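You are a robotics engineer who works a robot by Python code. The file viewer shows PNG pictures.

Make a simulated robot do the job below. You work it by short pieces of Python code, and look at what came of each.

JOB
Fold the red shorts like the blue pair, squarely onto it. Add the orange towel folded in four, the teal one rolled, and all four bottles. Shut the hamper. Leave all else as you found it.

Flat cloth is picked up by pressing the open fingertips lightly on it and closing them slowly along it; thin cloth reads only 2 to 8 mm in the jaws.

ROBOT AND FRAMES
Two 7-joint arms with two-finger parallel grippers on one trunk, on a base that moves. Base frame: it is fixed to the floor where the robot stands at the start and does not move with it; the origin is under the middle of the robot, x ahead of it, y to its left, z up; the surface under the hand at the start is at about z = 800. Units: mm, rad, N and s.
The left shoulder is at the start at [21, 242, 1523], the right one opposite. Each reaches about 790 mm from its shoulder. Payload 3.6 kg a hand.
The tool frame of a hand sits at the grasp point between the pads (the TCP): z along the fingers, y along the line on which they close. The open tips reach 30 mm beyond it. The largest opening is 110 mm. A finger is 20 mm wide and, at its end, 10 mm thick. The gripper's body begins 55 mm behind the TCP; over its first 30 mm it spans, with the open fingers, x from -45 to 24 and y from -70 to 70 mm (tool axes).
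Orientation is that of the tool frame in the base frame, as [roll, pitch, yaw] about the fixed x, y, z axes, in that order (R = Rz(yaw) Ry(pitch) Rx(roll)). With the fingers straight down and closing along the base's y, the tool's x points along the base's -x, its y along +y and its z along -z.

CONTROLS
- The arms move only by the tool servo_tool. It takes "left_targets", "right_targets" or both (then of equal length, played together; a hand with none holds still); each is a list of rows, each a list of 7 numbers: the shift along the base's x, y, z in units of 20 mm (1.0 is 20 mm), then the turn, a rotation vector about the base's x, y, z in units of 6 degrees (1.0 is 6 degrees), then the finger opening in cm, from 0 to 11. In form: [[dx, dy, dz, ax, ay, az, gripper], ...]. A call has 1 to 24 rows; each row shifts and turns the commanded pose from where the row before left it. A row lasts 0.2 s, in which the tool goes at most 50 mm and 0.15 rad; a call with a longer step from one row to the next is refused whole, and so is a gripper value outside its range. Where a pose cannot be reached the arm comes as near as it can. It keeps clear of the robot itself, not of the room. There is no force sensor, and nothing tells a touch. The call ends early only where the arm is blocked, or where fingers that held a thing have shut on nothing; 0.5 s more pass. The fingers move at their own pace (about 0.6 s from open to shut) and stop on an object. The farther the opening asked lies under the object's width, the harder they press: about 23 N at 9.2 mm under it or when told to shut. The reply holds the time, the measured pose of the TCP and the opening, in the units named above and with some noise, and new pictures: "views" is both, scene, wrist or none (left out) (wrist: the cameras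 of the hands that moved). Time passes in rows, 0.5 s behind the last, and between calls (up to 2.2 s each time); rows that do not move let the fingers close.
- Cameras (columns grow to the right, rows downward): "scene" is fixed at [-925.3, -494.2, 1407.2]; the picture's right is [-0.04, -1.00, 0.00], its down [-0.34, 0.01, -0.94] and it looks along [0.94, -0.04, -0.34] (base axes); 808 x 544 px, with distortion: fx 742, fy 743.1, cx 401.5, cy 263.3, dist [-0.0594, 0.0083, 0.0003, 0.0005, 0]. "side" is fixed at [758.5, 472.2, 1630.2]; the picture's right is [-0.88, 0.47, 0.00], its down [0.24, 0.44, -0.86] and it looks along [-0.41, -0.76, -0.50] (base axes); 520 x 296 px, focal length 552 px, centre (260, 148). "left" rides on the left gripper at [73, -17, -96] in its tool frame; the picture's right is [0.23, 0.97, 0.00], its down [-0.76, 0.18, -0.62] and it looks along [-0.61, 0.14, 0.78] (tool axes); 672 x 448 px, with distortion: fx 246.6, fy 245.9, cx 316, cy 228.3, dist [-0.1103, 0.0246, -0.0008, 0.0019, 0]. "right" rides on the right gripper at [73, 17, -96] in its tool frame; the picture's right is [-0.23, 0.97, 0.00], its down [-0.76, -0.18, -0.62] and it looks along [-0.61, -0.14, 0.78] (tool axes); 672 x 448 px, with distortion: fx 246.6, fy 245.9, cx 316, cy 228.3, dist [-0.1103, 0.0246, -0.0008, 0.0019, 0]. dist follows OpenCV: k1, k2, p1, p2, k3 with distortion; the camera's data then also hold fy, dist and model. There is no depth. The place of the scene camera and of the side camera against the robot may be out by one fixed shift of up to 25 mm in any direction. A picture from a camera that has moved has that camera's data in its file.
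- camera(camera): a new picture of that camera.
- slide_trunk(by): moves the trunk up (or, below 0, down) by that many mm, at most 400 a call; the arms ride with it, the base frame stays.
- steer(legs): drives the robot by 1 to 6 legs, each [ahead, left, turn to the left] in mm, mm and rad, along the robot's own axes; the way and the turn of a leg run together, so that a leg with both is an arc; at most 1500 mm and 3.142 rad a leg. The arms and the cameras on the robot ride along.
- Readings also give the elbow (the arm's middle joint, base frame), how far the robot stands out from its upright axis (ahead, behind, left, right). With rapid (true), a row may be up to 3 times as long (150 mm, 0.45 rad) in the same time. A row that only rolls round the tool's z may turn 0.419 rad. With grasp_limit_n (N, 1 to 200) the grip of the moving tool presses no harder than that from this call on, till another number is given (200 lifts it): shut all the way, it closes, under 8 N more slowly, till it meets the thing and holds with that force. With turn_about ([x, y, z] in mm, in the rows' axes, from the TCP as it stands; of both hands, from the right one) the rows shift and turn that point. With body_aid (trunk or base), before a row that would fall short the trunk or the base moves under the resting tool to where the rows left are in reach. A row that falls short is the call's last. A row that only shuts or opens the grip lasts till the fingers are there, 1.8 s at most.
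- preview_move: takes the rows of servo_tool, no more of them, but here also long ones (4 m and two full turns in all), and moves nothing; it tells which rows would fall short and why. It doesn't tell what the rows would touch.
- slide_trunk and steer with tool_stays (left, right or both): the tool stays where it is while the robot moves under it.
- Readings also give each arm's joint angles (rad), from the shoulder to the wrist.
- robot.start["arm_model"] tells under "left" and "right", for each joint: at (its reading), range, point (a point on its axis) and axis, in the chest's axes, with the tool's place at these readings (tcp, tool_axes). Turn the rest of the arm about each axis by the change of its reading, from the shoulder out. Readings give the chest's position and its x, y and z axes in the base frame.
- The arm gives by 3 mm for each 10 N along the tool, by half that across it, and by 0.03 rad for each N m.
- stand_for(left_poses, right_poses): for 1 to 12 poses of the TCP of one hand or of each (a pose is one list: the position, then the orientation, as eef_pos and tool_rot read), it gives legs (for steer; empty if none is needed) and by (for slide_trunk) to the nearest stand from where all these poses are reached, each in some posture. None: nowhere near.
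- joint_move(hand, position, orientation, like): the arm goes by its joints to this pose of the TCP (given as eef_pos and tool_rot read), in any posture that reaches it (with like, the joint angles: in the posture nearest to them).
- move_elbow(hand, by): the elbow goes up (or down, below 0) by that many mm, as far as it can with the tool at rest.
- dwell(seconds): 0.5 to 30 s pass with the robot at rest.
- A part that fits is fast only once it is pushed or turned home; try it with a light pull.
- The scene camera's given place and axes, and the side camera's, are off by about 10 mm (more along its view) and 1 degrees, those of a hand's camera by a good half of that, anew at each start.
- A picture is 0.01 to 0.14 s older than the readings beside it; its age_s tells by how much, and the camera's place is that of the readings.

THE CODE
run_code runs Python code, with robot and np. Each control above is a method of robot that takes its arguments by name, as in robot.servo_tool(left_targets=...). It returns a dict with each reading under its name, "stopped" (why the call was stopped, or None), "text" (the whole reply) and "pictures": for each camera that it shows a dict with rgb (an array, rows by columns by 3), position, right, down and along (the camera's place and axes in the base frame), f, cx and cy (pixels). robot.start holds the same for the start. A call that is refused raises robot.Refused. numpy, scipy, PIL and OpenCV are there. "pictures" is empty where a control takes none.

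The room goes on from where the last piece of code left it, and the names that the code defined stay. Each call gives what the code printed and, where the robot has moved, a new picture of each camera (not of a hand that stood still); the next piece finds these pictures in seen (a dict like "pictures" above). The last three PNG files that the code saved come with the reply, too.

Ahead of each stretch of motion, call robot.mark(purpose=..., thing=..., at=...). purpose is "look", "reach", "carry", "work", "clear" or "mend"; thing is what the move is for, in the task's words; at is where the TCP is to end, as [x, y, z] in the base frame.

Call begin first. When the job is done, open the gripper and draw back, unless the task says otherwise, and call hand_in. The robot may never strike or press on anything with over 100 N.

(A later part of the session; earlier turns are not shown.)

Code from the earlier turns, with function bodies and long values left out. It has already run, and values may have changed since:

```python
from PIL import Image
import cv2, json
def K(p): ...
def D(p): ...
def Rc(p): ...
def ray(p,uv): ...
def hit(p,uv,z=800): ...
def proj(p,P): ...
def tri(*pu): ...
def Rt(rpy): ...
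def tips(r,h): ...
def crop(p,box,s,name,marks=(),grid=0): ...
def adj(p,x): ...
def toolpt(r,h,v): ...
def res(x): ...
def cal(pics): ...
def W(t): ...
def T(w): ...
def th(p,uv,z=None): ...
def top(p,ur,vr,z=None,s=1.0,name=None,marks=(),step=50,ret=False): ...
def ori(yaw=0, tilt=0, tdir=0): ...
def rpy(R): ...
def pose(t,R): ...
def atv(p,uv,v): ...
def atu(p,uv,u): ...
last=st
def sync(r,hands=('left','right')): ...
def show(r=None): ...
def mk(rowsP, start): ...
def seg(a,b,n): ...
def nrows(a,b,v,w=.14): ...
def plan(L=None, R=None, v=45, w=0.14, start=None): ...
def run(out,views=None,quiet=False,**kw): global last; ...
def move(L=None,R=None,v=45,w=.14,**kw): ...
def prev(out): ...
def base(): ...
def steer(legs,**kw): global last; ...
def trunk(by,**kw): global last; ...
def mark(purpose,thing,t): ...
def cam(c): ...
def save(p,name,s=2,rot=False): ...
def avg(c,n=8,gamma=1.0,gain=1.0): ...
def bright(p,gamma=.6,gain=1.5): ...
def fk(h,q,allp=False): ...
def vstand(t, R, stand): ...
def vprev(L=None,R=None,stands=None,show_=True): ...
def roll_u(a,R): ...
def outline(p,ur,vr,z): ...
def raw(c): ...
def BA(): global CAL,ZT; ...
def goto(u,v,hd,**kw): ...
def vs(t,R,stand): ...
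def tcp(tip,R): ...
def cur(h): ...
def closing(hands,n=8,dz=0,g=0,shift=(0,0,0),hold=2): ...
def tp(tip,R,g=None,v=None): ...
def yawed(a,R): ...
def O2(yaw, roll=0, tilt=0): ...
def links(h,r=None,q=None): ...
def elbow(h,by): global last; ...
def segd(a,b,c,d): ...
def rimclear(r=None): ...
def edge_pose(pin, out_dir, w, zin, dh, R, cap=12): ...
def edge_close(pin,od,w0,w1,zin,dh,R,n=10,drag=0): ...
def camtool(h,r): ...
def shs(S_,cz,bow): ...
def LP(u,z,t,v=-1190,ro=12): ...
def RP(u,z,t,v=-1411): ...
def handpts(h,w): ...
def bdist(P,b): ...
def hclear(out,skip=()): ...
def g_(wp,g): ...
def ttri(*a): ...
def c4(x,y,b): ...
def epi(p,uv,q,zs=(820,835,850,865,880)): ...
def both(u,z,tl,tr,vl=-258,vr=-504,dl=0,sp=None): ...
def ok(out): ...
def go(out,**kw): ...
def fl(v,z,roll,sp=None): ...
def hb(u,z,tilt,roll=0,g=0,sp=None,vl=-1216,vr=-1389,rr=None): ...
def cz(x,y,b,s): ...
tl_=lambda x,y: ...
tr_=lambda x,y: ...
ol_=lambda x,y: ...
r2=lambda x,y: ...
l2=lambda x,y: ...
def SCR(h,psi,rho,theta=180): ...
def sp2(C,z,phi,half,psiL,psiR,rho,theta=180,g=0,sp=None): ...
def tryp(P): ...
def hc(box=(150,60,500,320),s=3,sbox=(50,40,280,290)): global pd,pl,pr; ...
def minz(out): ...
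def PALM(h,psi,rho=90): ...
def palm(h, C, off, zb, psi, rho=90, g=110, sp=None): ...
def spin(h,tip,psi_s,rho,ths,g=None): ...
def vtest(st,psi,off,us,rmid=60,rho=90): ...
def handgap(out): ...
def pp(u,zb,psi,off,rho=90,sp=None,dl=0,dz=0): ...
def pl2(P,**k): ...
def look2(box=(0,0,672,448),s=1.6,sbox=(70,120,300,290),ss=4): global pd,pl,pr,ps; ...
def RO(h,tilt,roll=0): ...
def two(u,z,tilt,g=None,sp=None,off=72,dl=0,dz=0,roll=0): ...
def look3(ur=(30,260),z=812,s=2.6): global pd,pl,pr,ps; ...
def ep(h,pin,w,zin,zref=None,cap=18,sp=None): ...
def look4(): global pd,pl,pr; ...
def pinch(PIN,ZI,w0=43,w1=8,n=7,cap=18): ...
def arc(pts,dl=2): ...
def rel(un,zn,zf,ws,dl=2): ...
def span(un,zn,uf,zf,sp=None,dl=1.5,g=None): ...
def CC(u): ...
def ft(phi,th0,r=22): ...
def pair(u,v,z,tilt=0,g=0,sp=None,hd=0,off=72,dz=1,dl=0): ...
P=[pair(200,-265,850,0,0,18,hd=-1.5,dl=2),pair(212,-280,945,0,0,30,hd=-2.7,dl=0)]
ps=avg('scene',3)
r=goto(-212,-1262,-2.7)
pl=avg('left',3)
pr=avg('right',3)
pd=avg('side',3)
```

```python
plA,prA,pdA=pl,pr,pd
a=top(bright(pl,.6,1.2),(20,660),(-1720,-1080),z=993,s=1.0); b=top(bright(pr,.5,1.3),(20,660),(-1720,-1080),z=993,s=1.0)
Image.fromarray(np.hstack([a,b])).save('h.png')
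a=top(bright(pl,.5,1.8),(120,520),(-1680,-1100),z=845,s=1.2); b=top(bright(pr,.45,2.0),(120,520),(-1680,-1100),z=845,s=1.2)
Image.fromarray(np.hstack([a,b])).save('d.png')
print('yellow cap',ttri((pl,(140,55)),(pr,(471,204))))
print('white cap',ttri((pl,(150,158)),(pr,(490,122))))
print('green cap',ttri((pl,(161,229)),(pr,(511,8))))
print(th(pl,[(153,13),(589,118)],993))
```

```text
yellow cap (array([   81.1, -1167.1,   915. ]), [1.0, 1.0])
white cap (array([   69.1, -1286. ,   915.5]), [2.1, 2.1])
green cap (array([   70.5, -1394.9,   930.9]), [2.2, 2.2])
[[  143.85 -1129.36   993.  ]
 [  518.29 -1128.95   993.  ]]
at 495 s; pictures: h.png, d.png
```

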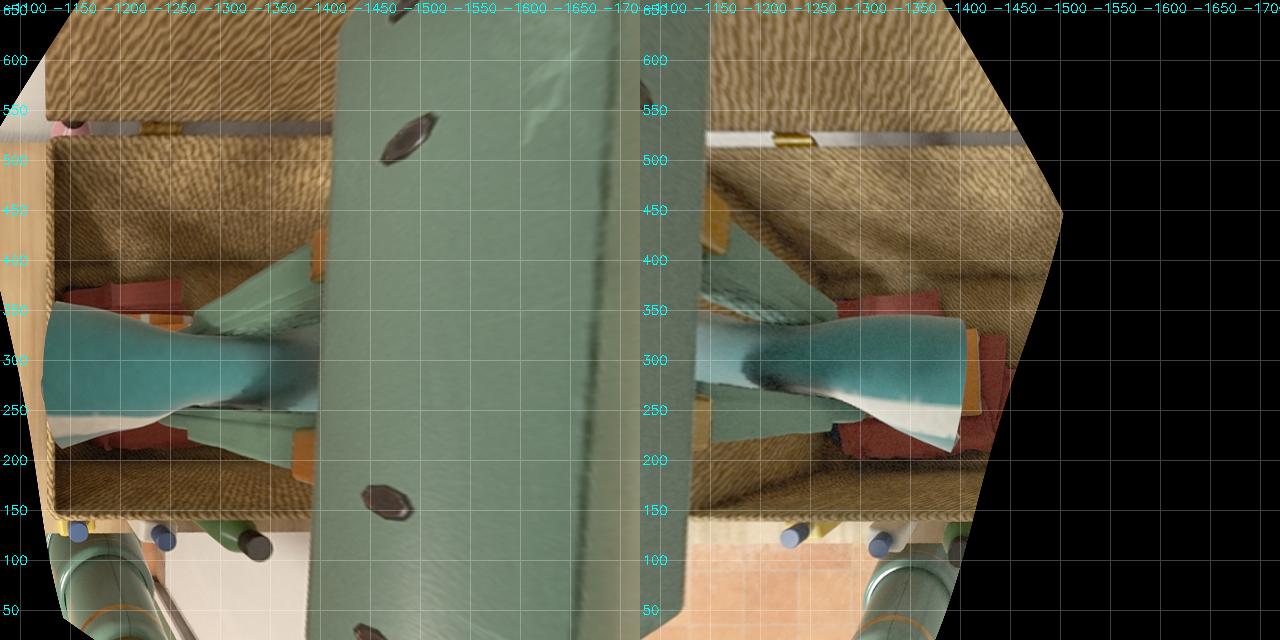

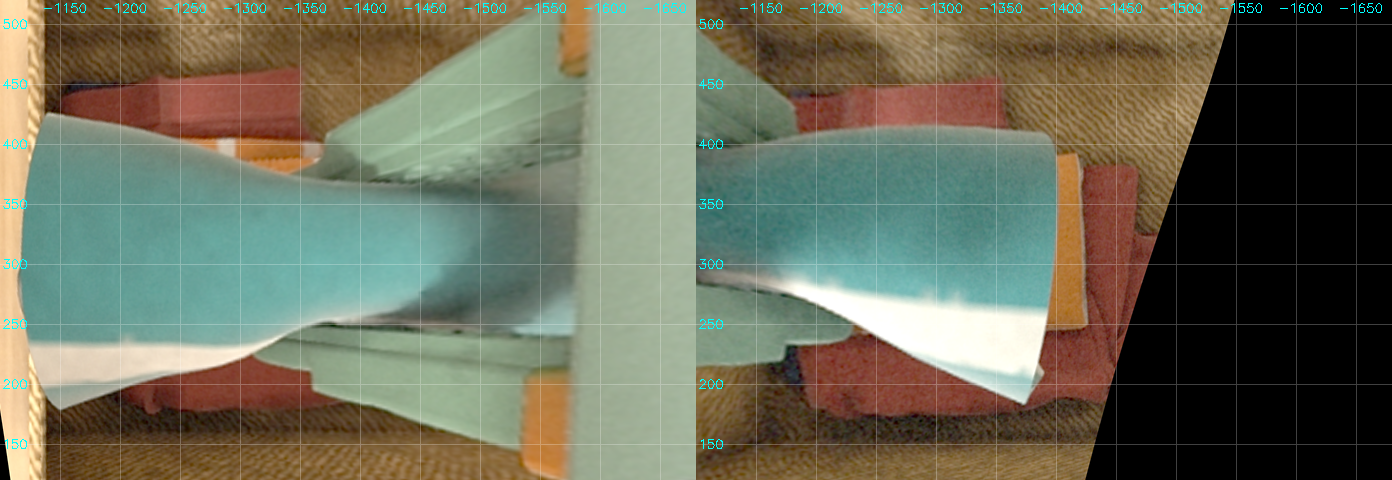

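```python
show()
mark('carry','teal towel',(285,-1335,900))
P=[pair(300,-1322,1072,0,0,32,hd=-1),pair(345,-1335,1010,0,0,32,hd=0),pair(368,-1335,948,0,0,28,hd=0)]
out=pl2(P); hclear(out); print(handgap(out))
r=go(out,grasp_limit_n=10); rimclear()
plB=pl=avg('left',3); prB=pr=avg('right',3); pd=avg('side',3)
Image.fromarray(np.vstack([bright(pl,.5,1.6)['rgb'],bright(pr,.45,1.9)['rgb']])).save('h.png')
a=top(bright(pl,.5,1.8),(120,540),(-1600,-1100),z=855,s=1.3); b=top(bright(pr,.45,2.0),(120,540),(-1600,-1100),z=855,s=1.3)
Image.fromarray(np.hstack([a,b])).save('d.png')
```

```text
left T [  270.1 -1198.1  1118.9] err [0. 0. 0.] z [ 0. -0. -1.] y [ 1.   -0.05  0.  ] grip 26.2 elb [ 130. -945. 1321.] q [ 1.42  0.38 -1.51  1.5   2.   -1.88  0.15]
right T [  264.8 -1342.4  1117.7] err [0. 0. 0.] z [ 0. -0. -1.] y [-1.    0.05 -0.  ] grip 25.3 elb [  107. -1585.  1330.] q [ 1.46  0.31 -1.57  1.45  2.01 -1.82  0.14]
base [ -211.57 -1261.25] -3.0 chest [ -200.7  -1260.24  1374.  ] t 494.9 stopped None
left {}
right {}
[48, 48, 48, 48, 48, 48, 48, 48]
left hand would fall short: row 7, 8 (row 7: the arm is stretched; short by 12.0 mm and 0.0 rad; the last pose is in reach with the trunk moved by -50.0 mm; with body_aid the robot looks for a place from which the rows are in reach)
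Traceback (most recent call last):
  File "code214", line 5, in <module>
    r=go(out,grasp_limit_n=10); rimclear()
  File "code96", line 9, in go
    ok(out); r=run(out,**kw)
    ~~^^^^^
  File "code96", line 7, in ok
    if 'every row is in reach' not in r['text']: print(r['text']); raise RuntimeError('short')
                                                                   ^^^^^^^^^^^^^^^^^^^^^^^^^^^
RuntimeError: short
at 495 s; pictures: scene, side
```

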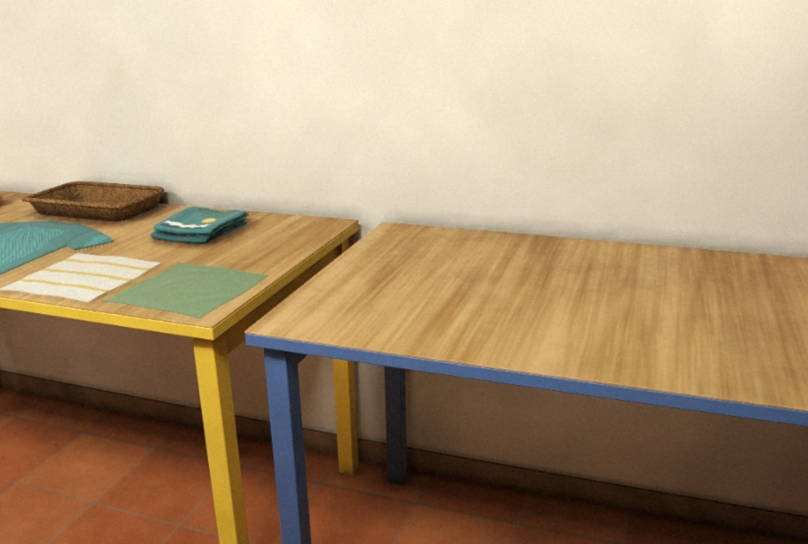

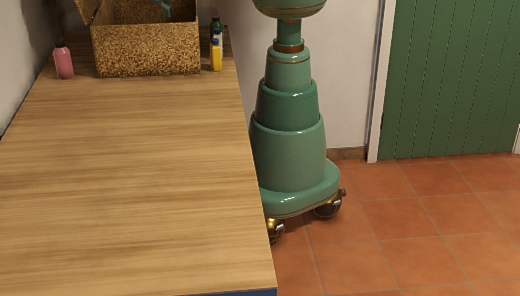

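```python
Pq=[pair(345,-1335,990,10),pair(368,-1335,948,14),pair(330,-1335,910,8),pair(283,-1335,866,0),pair(270,-1335,866,-3)]
r=vprev([a for a,b in Pq],[b for a,b in Pq],stands=(-203,-1261,-3,1324))
assert 'every row' in r['text']
mark('carry','teal towel',(285,-1335,900))
r=go(pl2([pair(310,-1333,1075,4,0,30,hd=0)]),grasp_limit_n=10,quiet=True)
r=trunk(-50)
out=pl2([pair(345,-1335,990,10,0,28),pair(368,-1335,948,14,0,24)]); hclear(out)
r=go(out,grasp_limit_n=10); rimclear()
plB=pl=avg('left',3); prB=pr=avg('right',3); pd=avg('side',3)
Image.fromarray(np.vstack([bright(pl,.5,1.6)['rgb'],bright(pr,.45,1.9)['rgb']])).save('h.png')
a=top(bright(pl,.5,1.8),(120,540),(-1600,-1100),z=855,s=1.3); b=top(bright(pr,.45,2.0),(120,540),(-1600,-1100),z=855,s=1.3)
Image.fromarray(np.hstack([a,b])).save('d.png')
```

```text
every row is in reach
left T [  307.6 -1261.4  1056.3] err [0. 0. 0.] z [ 0.07 -0.   -1.  ] y [ 1.   -0.    0.07] grip 25.8 elb [  143. -1015.  1250.] q [ 1.38  0.16 -1.43  1.25  1.85 -1.89  0.15]
right T [  307.8 -1406.1  1055.4] err [0. 0. 0.] z [ 0.07 -0.   -1.  ] y [-1.    0.   -0.07] grip 25.3 elb [   98. -1619.  1256.] q [ 1.38  0.42 -1.45  1.41  1.87 -1.83 -0.07]
base [ -211.57 -1261.25] -3.0 chest [ -193.07 -1261.35  1323.5 ] t 497.7 stopped None
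left {}
right {}
left T [  361.3 -1263.7   978. ] err [ 0.6 -0.7 -0.1] z [ 0.24  0.   -0.97] y [0.97 0.   0.24] grip 25.5 elb [  130. -1046.  1211.] q [ 1.25  0.06 -1.45  0.97  1.45 -1.55 -0.11]
right T [  360.7 -1406.9   976.2] err [-0.1  0.1 -0.9] z [ 0.24 -0.   -0.97] y [-0.97 -0.   -0.24] grip 24.9 elb [   95. -1587.  1210.] q [ 1.23  0.32 -1.43  1.16  1.49 -1.51 -0.31]
base [ -211.57 -1261.25] -3.0 chest [ -192.94 -1261.41  1323.5 ] t 499.8 stopped None
left rim dist: upper 231 fore 190 wrist 183
right rim dist: upper 222 fore 198 wrist 212
at 503 s; pictures: scene, right, left, side, h.png, d.png
```

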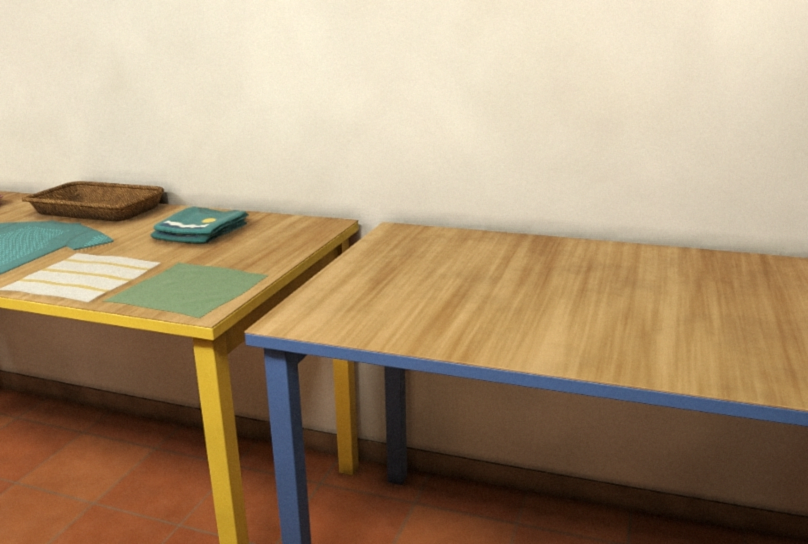

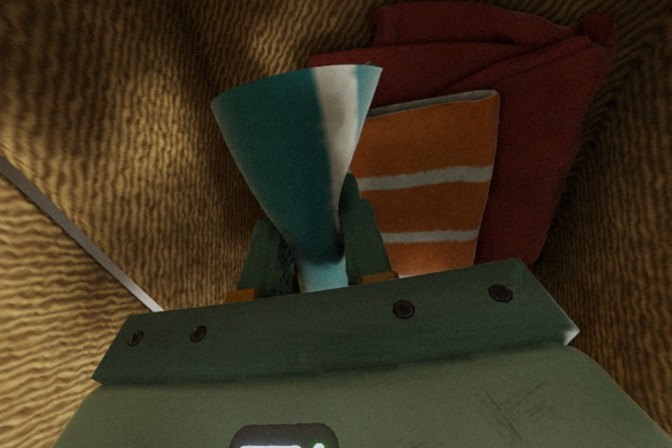

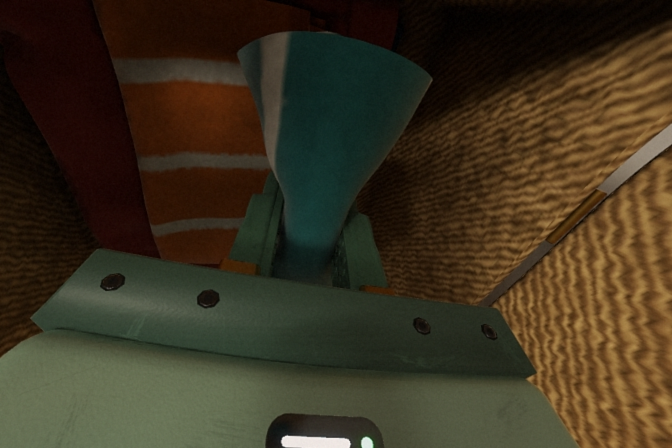

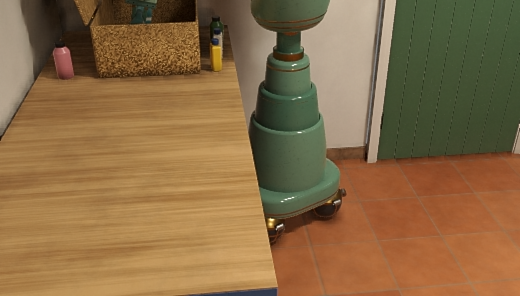

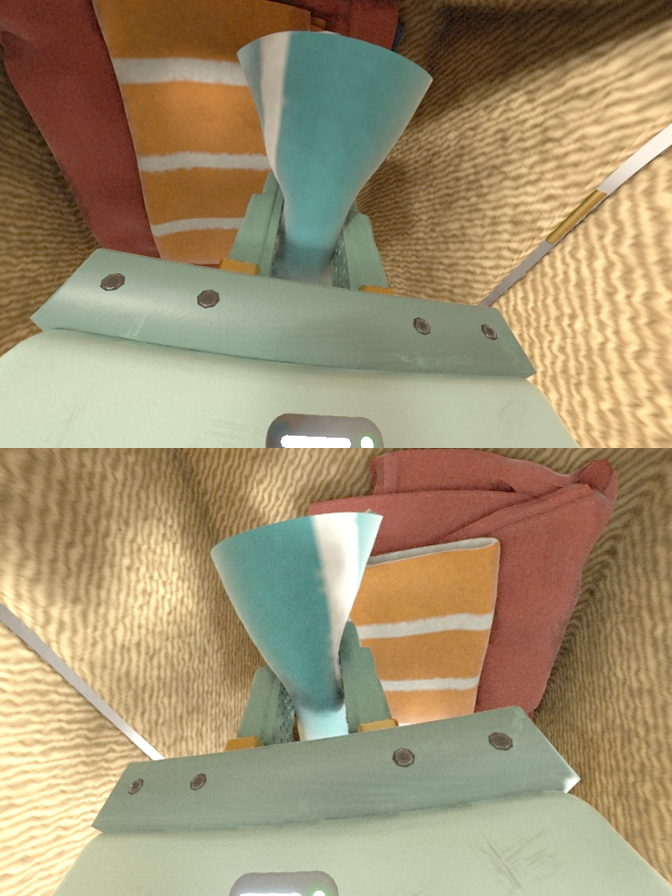

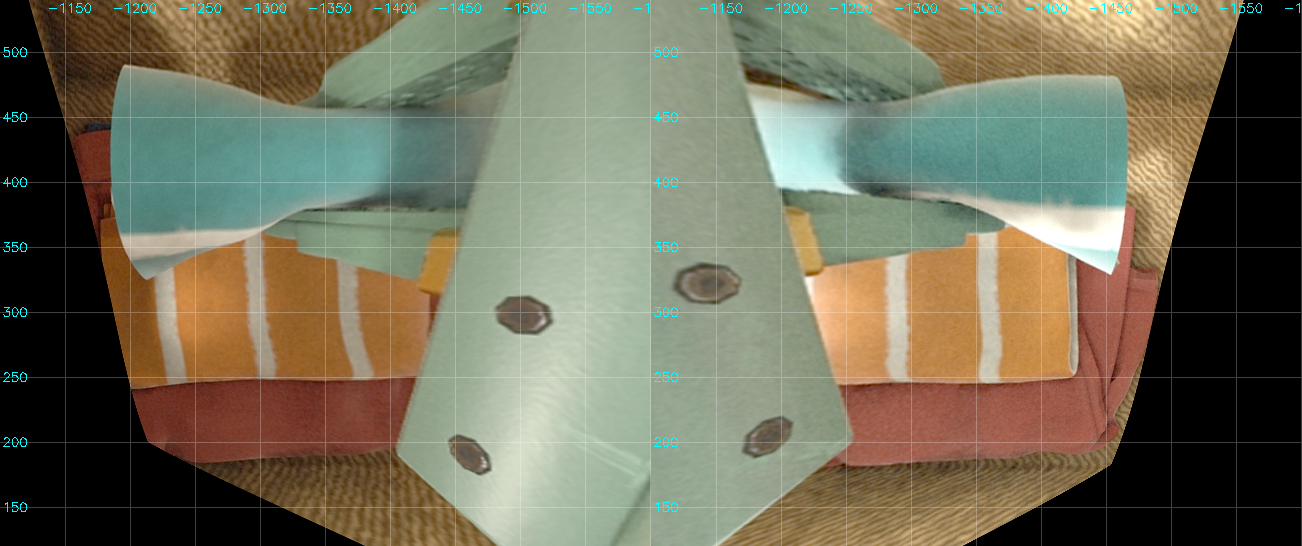

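```python
mark('carry','teal towel',(288,-1335,903))
P=[pair(348,-1335,928,10,0,15),pair(320,-1335,903,5,0,14),pair(298,-1335,884,1,0,12),pair(288,-1335,874,-1,0,8)]
out=pl2(P); hclear(out)
r=go(out,grasp_limit_n=10); rimclear()
pl=avg('left',3); pr=avg('right',3); pd=avg('side',3)
Image.fromarray(np.vstack([bright(pl,.5,1.8)['rgb'],bright(pr,.45,2.0)['rgb']])).save('h.png')
a=top(bright(pl,.5,1.8),(150,450),(-1560,-1130),z=865,s=1.5); b=top(bright(pr,.45,2.0),(150,450),(-1560,-1130),z=865,s=1.5)
Image.fromarray(np.hstack([a,b])).save('d.png')
```

```text
left {'left': (23, 9)}
right {}
left T [  288.6 -1263.6   904.9] err [ 0.1 -0.6 -0.1] z [-0.01  0.   -1.  ] y [ 1.   -0.   -0.01] grip 25.5 elb [  111. -1050.  1172.] q [ 1.11  0.04 -1.44  0.93  1.58 -1.62 -0.13]
right T [  288.1 -1406.5   903.6] err [-0.4  0.5 -0.4] z [-0.02 -0.   -1.  ] y [-1.    0.    0.02] grip 24.9 elb [   79. -1585.  1176.] q [ 1.11  0.31 -1.46  1.14  1.63 -1.6  -0.3 ]
base [ -211.57 -1261.25] -3.0 chest [ -192.91 -1261.5   1323.5 ] t 505.0 stopped None
left rim dist: upper 195 fore 136 wrist 149
right rim dist: upper 193 fore 146 wrist 156
at 505 s; pictures: scene, right, left, side, h.png, d.png
```

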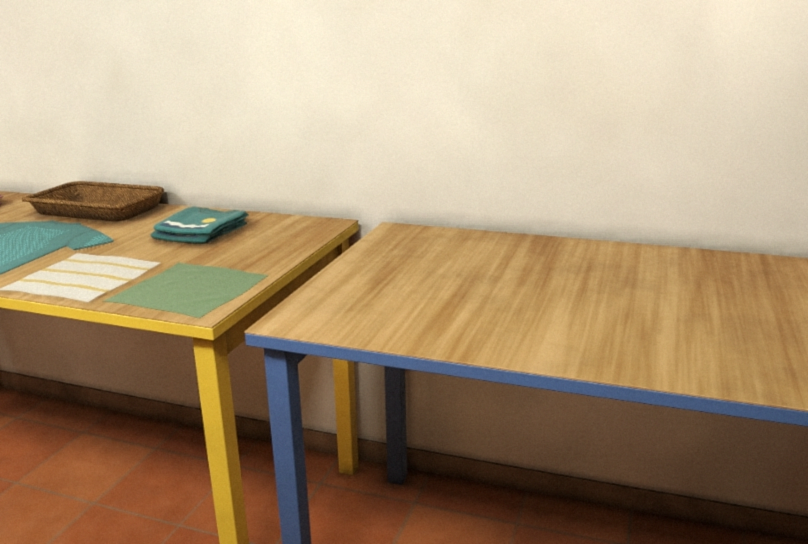

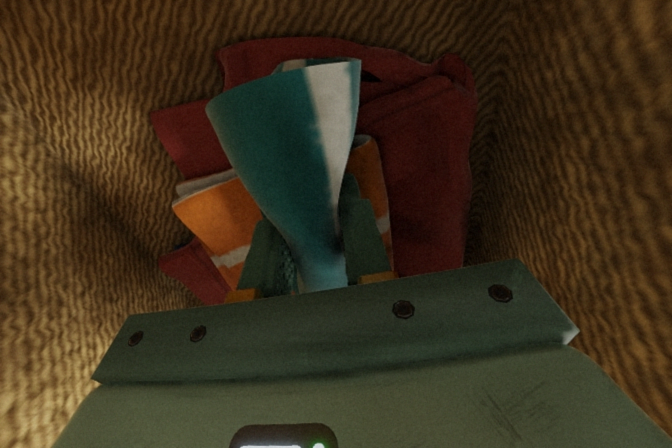

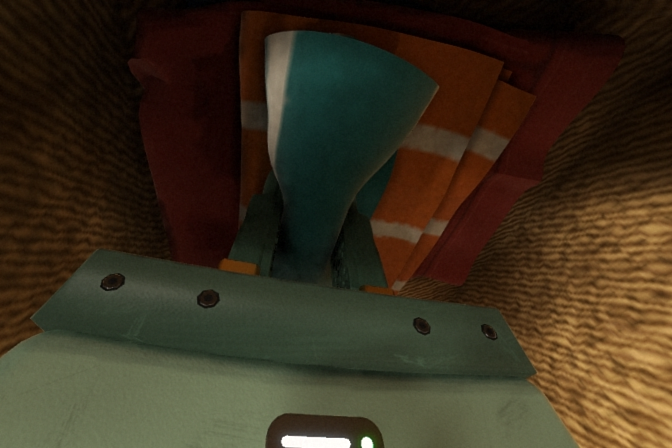

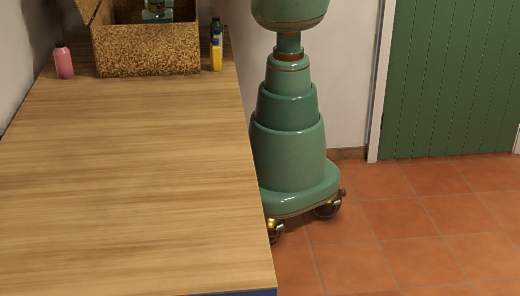

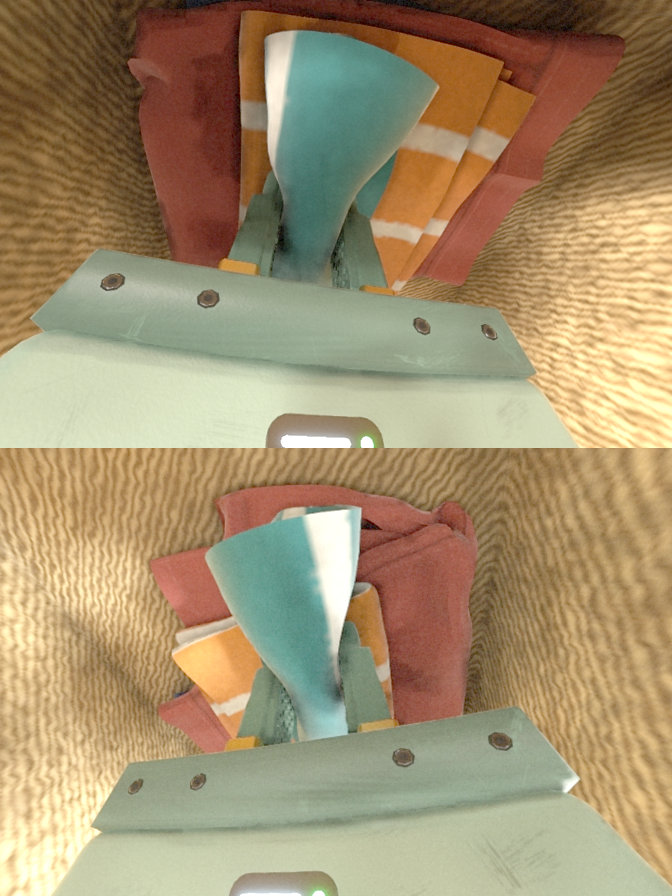

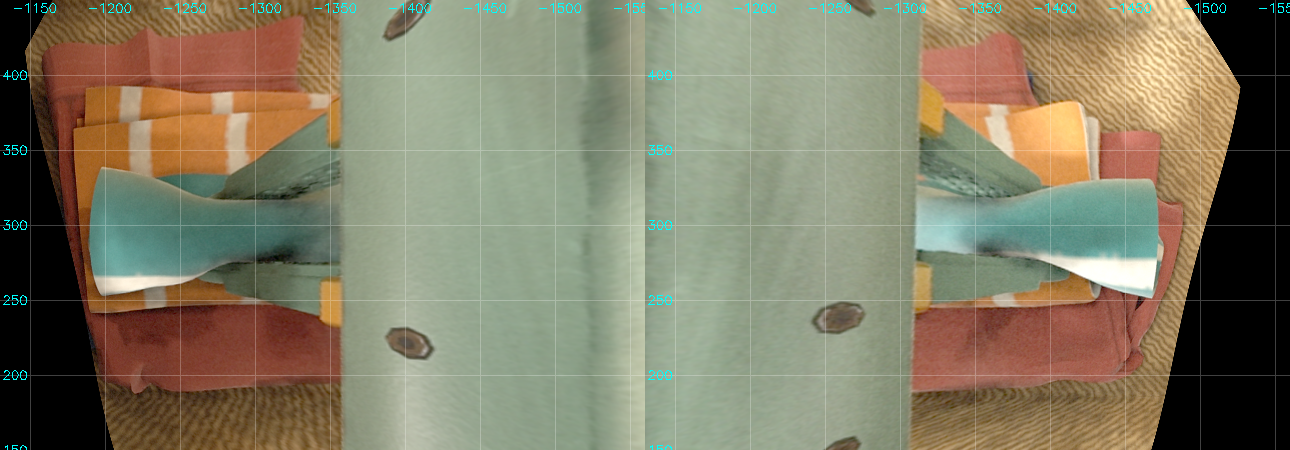

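```python
mark('clear','teal towel',(285,-1335,1040))
P=[pair(288,-1335,872,-1,30),pair(288,-1335,871,-1,42),pair(288,-1335,871,-1,54),pair(288,-1335,872,-1,66),pair(288,-1335,875,-1,78),pair(288,-1335,885,0,86,12),pair(288,-1335,925,0,86,22),pair(280,-1335,1015,0,70,40)]
out=pl2(P); hclear(out)
r=go(out,grasp_limit_n=10); rimclear()
plC=pl=avg('left',3); prC=pr=avg('right',3); pd=avg('side',3)
Image.fromarray(np.vstack([bright(pl,.5,1.6)['rgb'],bright(pr,.45,1.9)['rgb']])).save('h.png')
a=top(bright(pl,.5,1.8),(150,450),(-1560,-1130),z=885,s=1.5); b=top(bright(pr,.45,2.0),(150,450),(-1560,-1130),z=885,s=1.5)
Image.fromarray(np.hstack([a,b])).save('d.png')
```

```text
left {'left': (23, 4)}
right {}
left T [  279.8 -1262.8  1045.7] err [-0.2  0.2 -0.3] z [ 0. -0. -1.] y [ 1. -0.  0.] grip 69.7 elb [  140. -1007.  1240.] q [ 1.35  0.18 -1.43  1.32  1.9  -1.92  0.22]
right T [  280.  -1406.9  1044.6] err [ 0.   0.1 -0.4] z [ 0.  0. -1.] y [-1.  0. -0.] grip 69.5 elb [   92. -1628.  1246.] q [ 1.35  0.46 -1.44  1.49  1.93 -1.89  0.  ]
base [ -211.57 -1261.25] -3.0 chest [ -192.78 -1261.56  1323.1 ] t 507.9 stopped None
left rim dist: upper 273 fore 241 wrist 234
right rim dist: upper 258 fore 246 wrist 233
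at 508 s; pictures: scene, right, left, side, h.png, d.png
```

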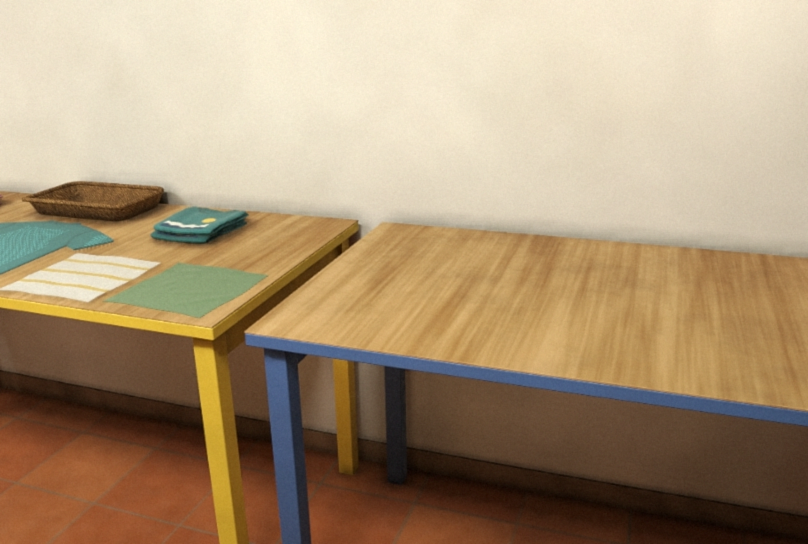

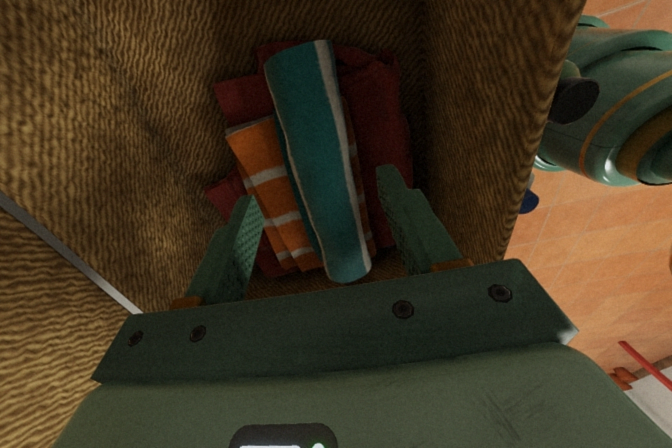

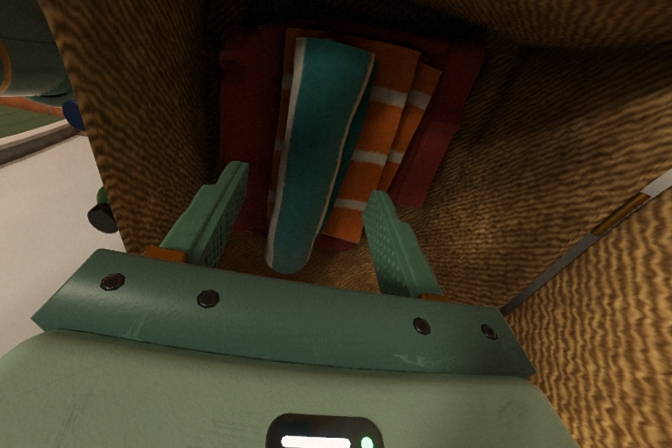

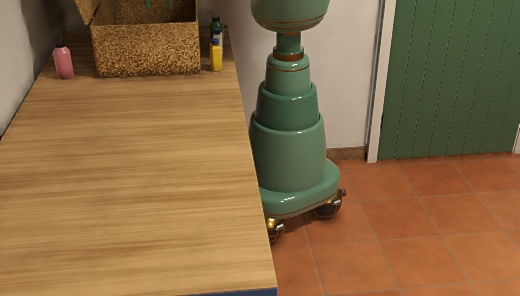

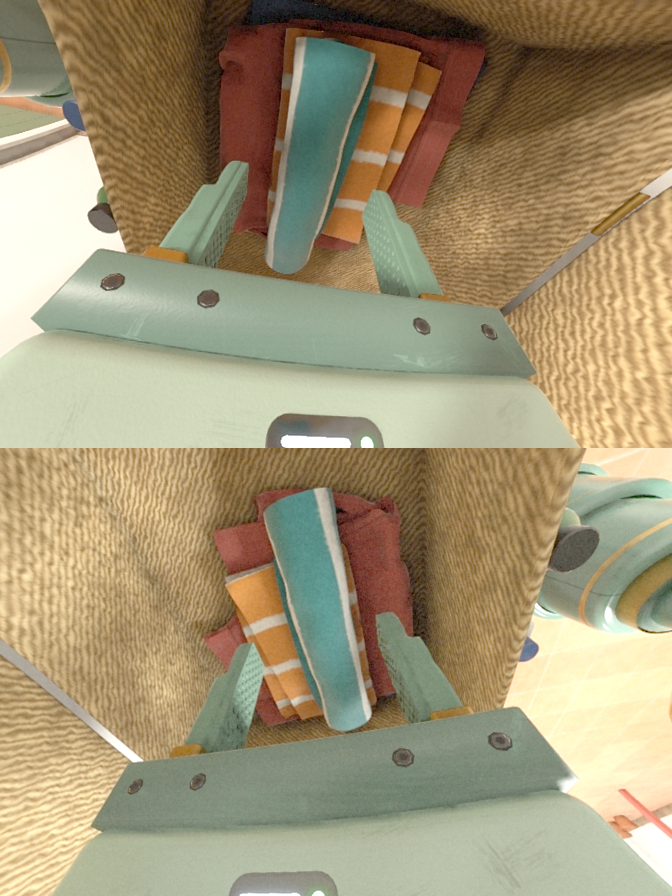

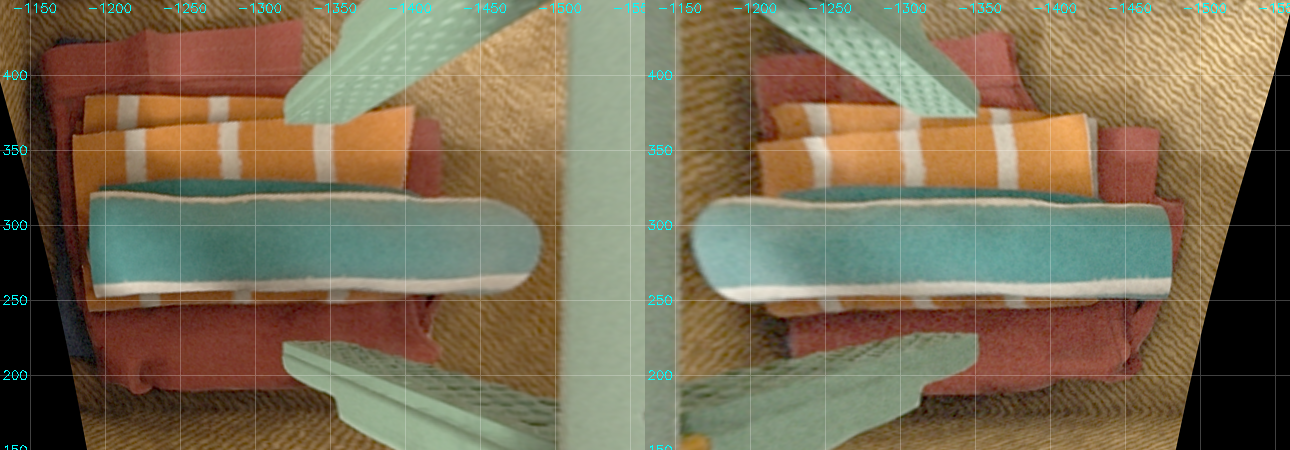

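```python
pd=avg('side',8)
crop(bright(pd,.8,1.1),(195,5,240,80),12,'d.png',grid=5)
crop(bright(pd,.8,1.1),(40,0,110,85),10,'s.png',grid=5)
a=cv2.resize(bright(plA,.6,1.2)['rgb'][10:260,110:200],None,fx=4,fy=4,interpolation=cv2.INTER_CUBIC); b=cv2.resize(bright(prA,.5,1.3)['rgb'][0:250,445:545],None,fx=4,fy=4,interpolation=cv2.INTER_CUBIC)
Image.fromarray(np.hstack([a,b])).save('h.png')
print(T(pd['position']))
```

```text
[ 124.06  812.44 1608.1 ]
at 508 s; pictures: d.png, s.png, h.png
```

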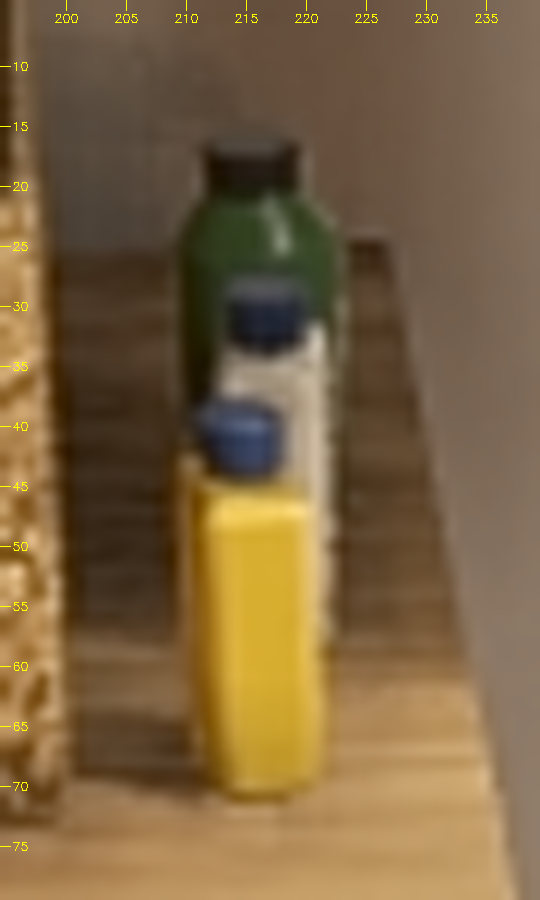

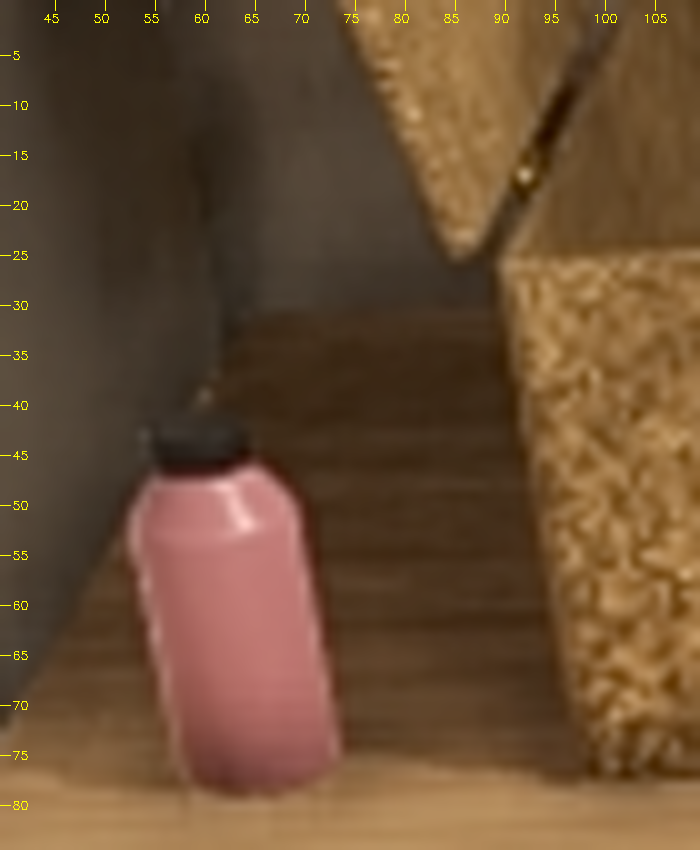

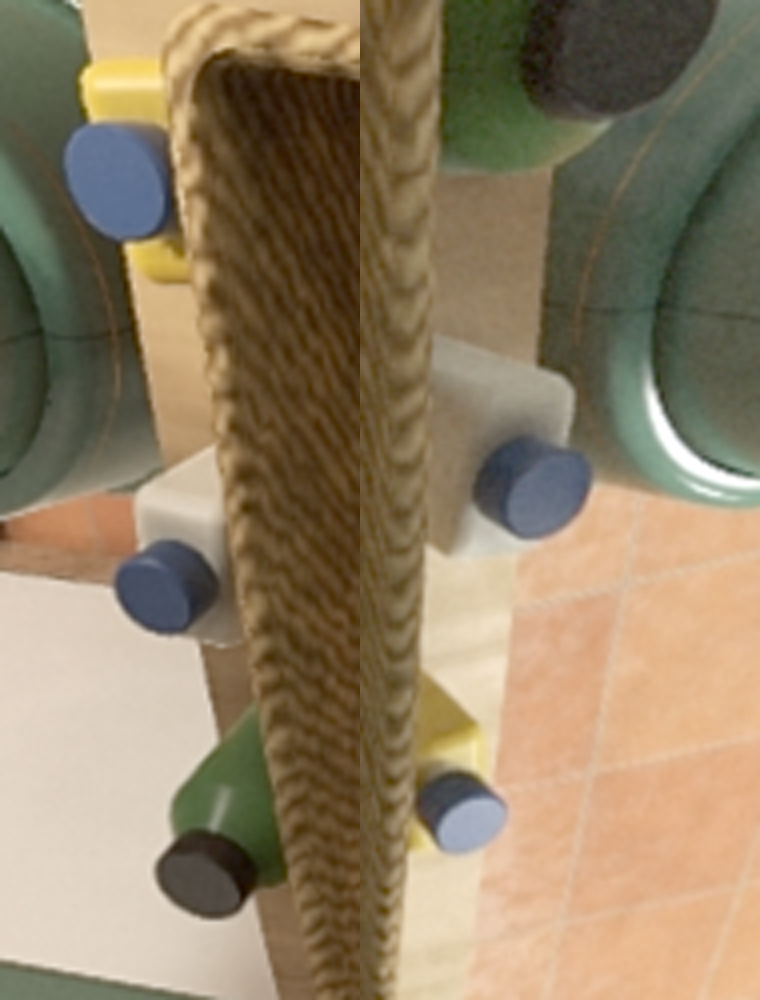

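```python
fl=lambda x,y:(110+(x+.5)/4-.5,10+(y+.5)/4-.5); fr=lambda x,y:(445+(x-360+.5)/4-.5,(y+.5)/4-.5)
Y=ttri((plA,fl(116,181)),(prA,fr(468,824))); Wh=ttri((plA,fl(153,598)),(prA,fr(548,492))); G=ttri((plA,fl(199,884)),(prA,fr(627,25)))
print(Y,Wh,G)
print('yellow cap',atv(pd,[(214.3,39.2),(210.7,41),(218,41)],-1167),atv(pd,[(214.5,44.7),(214.3,40.6)],-1153))
print('yellow body',atv(pd,[(211.5,47),(220.7,47),(212,70.5),(221,70.5)],-1139), th(pd,[(216.5,71.3)]))
print('white cap',atv(pd,[(216.5,28.5),(213,30),(220.2,30)],-1286),atv(pd,[(216.5,34.2)],-1272))
print('green cap',atv(pd,[(215.3,15.6),(211.5,18),(219.3,18),(209.4,25),(223.3,25)],-1395),atv(pd,[(215.3,21),(215.3,17)],-1378))
print('pink',th(pd,[(65.5,79.3)]),atv(pd,[(59.3,42),(54.6,44),(64.5,44),(52.7,51.5),(69.7,50.5)],-1150),atv(pd,[(60,47),(59.5,43.6)],-1132))
for nm,c,zz in(('y',Y[0],916),('w',Wh[0],916),('g',G[0],932)):
    pass
ims=[top(bright(p,.6,1.25),(20,140),(-1450,-1110),z=z,s=3,step=20) for p,z in((plA,897),(prA,897),(plA,916),(prA,916))]
Image.fromarray(np.vstack(ims)).save('h.png')
```

```text
(array([   81.8, -1166.7,   918.5]), [0.9, 0.9]) (array([   68.6, -1286.1,   918.9]), [1.7, 1.7]) (array([   70. , -1396.4,   932.7]), [0.9, 0.9])
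yellow cap [[   78.69 -1167.     914.44]
 [   92.33 -1167.     908.01]
 [   65.25 -1167.     906.96]] [[   79.17 -1153.     898.15]
 [   79.24 -1153.     913.98]]
yellow body [[   90.88 -1139.     894.79]
 [   57.03 -1139.     893.43]
 [   93.14 -1139.     801.99]
 [   59.27 -1139.     800.46]] [[   76.29 -1141.52   796.94]]
white cap [[   65.59 -1286.     915.75]
 [   79.45 -1286.     910.22]
 [   51.41 -1286.     909.2 ]] [[   66.9  -1272.     897.54]]
green cap [[   65.25 -1395.     933.71]
 [   81.03 -1395.     924.33]
 [   49.45 -1395.     923.26]
 [   90.87 -1395.     895.52]
 [   34.2  -1395.     893.52]] [[   66.61 -1378.     916.73]
 [   65.94 -1378.     933.17]]
pink [[  629.71 -1126.15   796.94]] [[  632.4  -1150.     931.18]
 [  650.   -1150.     924.39]
 [  615.71 -1150.     923.04]
 [  661.77 -1150.     896.6 ]
 [  601.8  -1150.     897.95]] [[  628.65 -1132.     918.84]
 [  628.11 -1132.     931.48]]
at 508 s; pictures: h.png
```

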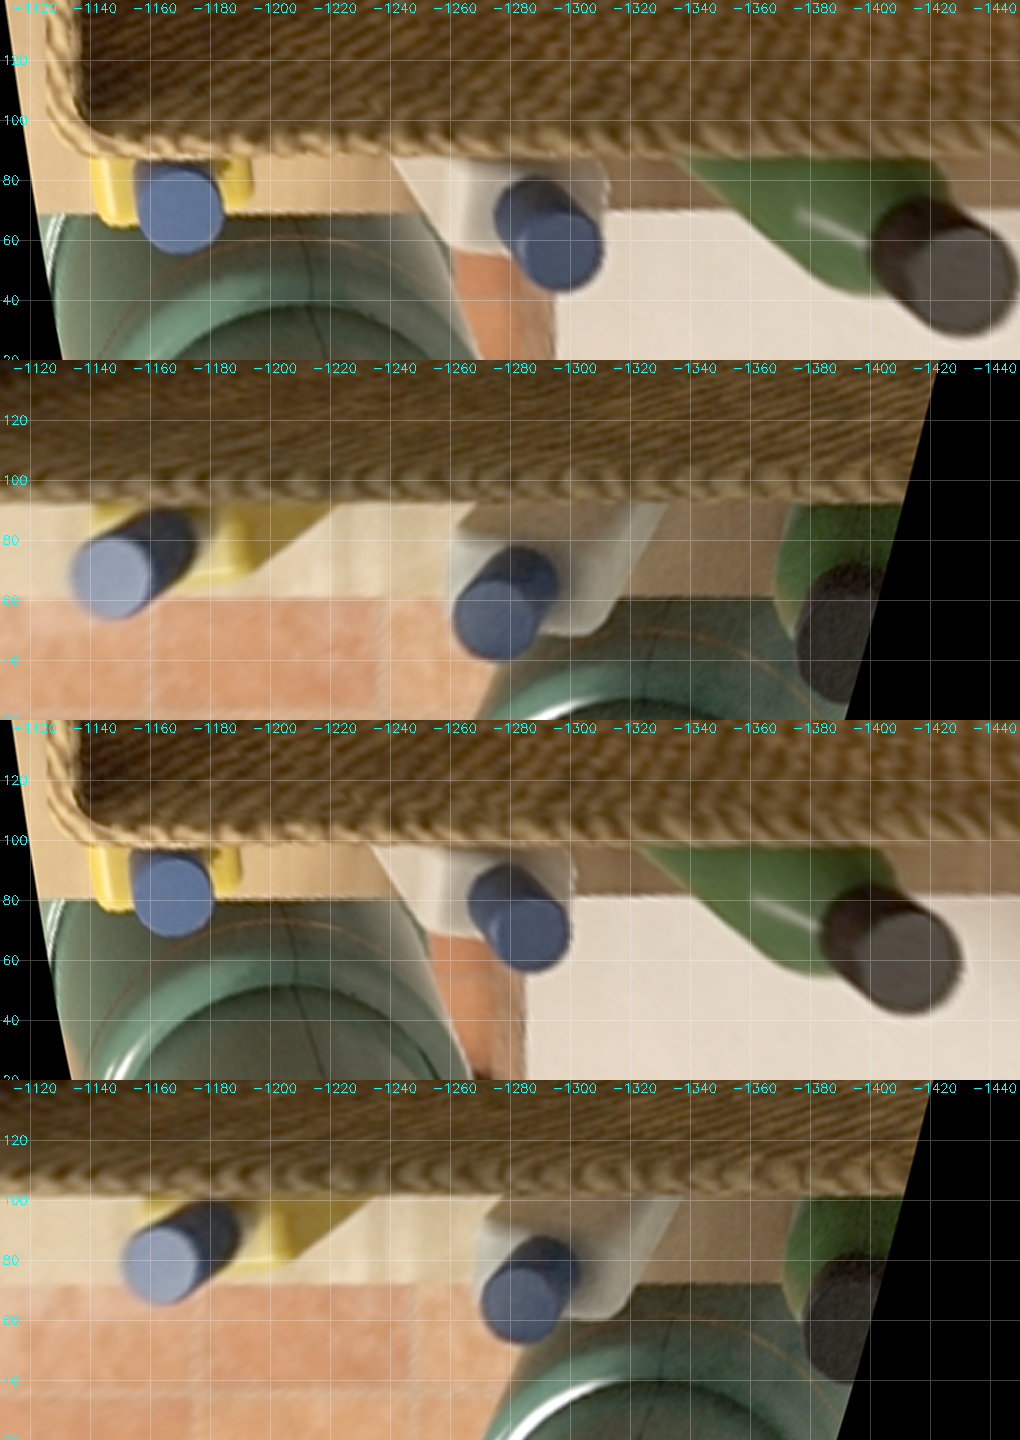

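```python
BY=np.array([81,-1166.5,903.]); BW=np.array([68.5,-1286,903.]); BG=np.array([69,-1396,921.])
def up(p,dz): return np.array(p,float)+[0,0,dz]
Rg=ori(0,18,0); Rw=ori(0,8,0); Ry=ori(0,0,0)
SG=np.array([350,-1585,932.]); SW=np.array([275,-1585,914.]); SY=np.array([205,-1585,914.])
for st in [(-225,-1150,-8,1323),(-235,-1160,-3,1323),(-220,-1170,-5,1323)]:
    print(st)
    for b,s,R in((BG,SG,Rg),(BW,SW,Rw),(BY,SY,Ry)):
        way=[tp(up(b,110),R),tp(b,R),tp(up(b,225),R),tp(up(s,215),R),tp(s,R)]
        Lw=[tp((300,-900,1050),O2(270,0,15))]*len(way)
        vprev(Lw,way,stands=st)
```

```text
(-225, -1150, -8, 1323)
right hand would fall short: row 1, 3 (row 1: joint 4 at its end (1 is at the shoulder); short by 7.0 mm and 0.035 rad; another posture of the arm reaches the last pose; with body_aid the robot looks for a place from which the rows are in reach)
every row is in reach
every row is in reach
(-235, -1160, -3, 1323)
right hand would fall short: row 1, 3, 4 (row 1: joint 4 at its end (1 is at the shoulder); short by 17.0 mm and 0.122 rad; another posture of the arm reaches the last pose; with body_aid the robot looks for a place from which the rows are in reach)
every row is in reach
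every row is in reach
(-220, -1170, -5, 1323)
right hand would fall short: row 1, 2, 3, 4 (row 1: joint 4 at its end (1 is at the shoulder); short by 21.0 mm and 0.14 rad; another posture of the arm reaches the last pose; with body_aid the robot looks for a place from which the rows are in reach)
every row is in reach
every row is in reach
at 508 s; pictures: scene, side
```

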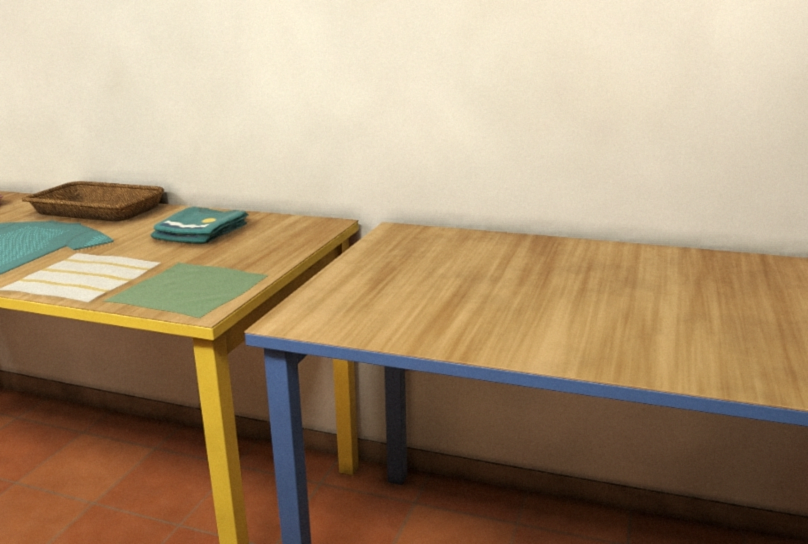

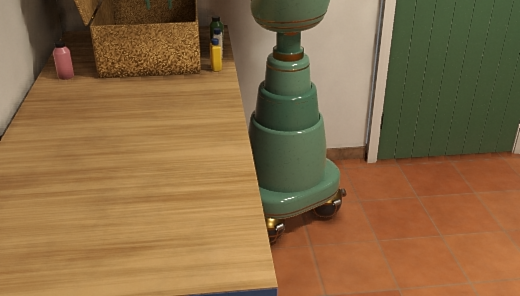

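```python
Rg=ori(0,10,0); Rw=ori(0,3,0); Ry=ori(0,0,0)
SG=np.array([322,-1585,932.]); SW=np.array([254,-1585,914.]); SY=np.array([199,-1585,914.])
for st in [(-228,-1155,-8,1323)]:
    print(st)
    for b,s,R in((BG,SG,Rg),(BW,SW,Rw),(BY,SY,Ry)):
        way=[tp(up(b,110)+[20,0,0],R),tp(b,R),tp(up(b,100),R),tp(np.r_[95,b[1]-20,b[2]+225],R),tp(up(s,215),R),tp(s,R)]
        Lw=[tp((300,-900,1050),O2(270,0,15))]*len(way)
        vprev(Lw,way,stands=st)
print(robot.start['arm_model']['right'])
```

```text
(-228, -1155, -8, 1323)
every row is in reach
every row is in reach
every row is in reach
{'at': [0.2241, 1.0931, -0.65659, 1.5687, 1.4865, -1.43466, 0.71052], 'range': [[-1.15192, 2.96706], [-0.40143, 2.56563], [-2.56563, 2.56563], [0.03491, 2.51327], [-2.86234, 2.86234], [-2.86234, 2.86234], [-3.00197, 3.00197]], 'point': [[19.6, -173.3, 0.3], [19.6, -241.4, 0.3], [29.2, -324.5, -41.6], [77.6, -510.3, -149.8], [162.8, -510.5, -195.4], [337.7, -455.9, -264.6], [337.5, -455.8, -319.6]], 'axis': [[0.0, -1.0, 0.0002], [-0.975, -0.0001, -0.2224], [0.1023, -0.8881, -0.4481], [0.4388, -0.364, 0.8216], [0.893, 0.2787, -0.3534], [0.5652, -0.654, -0.5028], [-0.0023, 0.0021, -1.0]], 'slides': [False, False, False, False, False, False, False], 'tcp': [337.2, -455.5, -454.6], 'tool_axes': [[-1.0, -0.0024, 0.0023], [-0.0024, 1.0, 0.0021], [-0.0023, 0.0021, -1.0]]}
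at 508 s; pictures: scene, side
```

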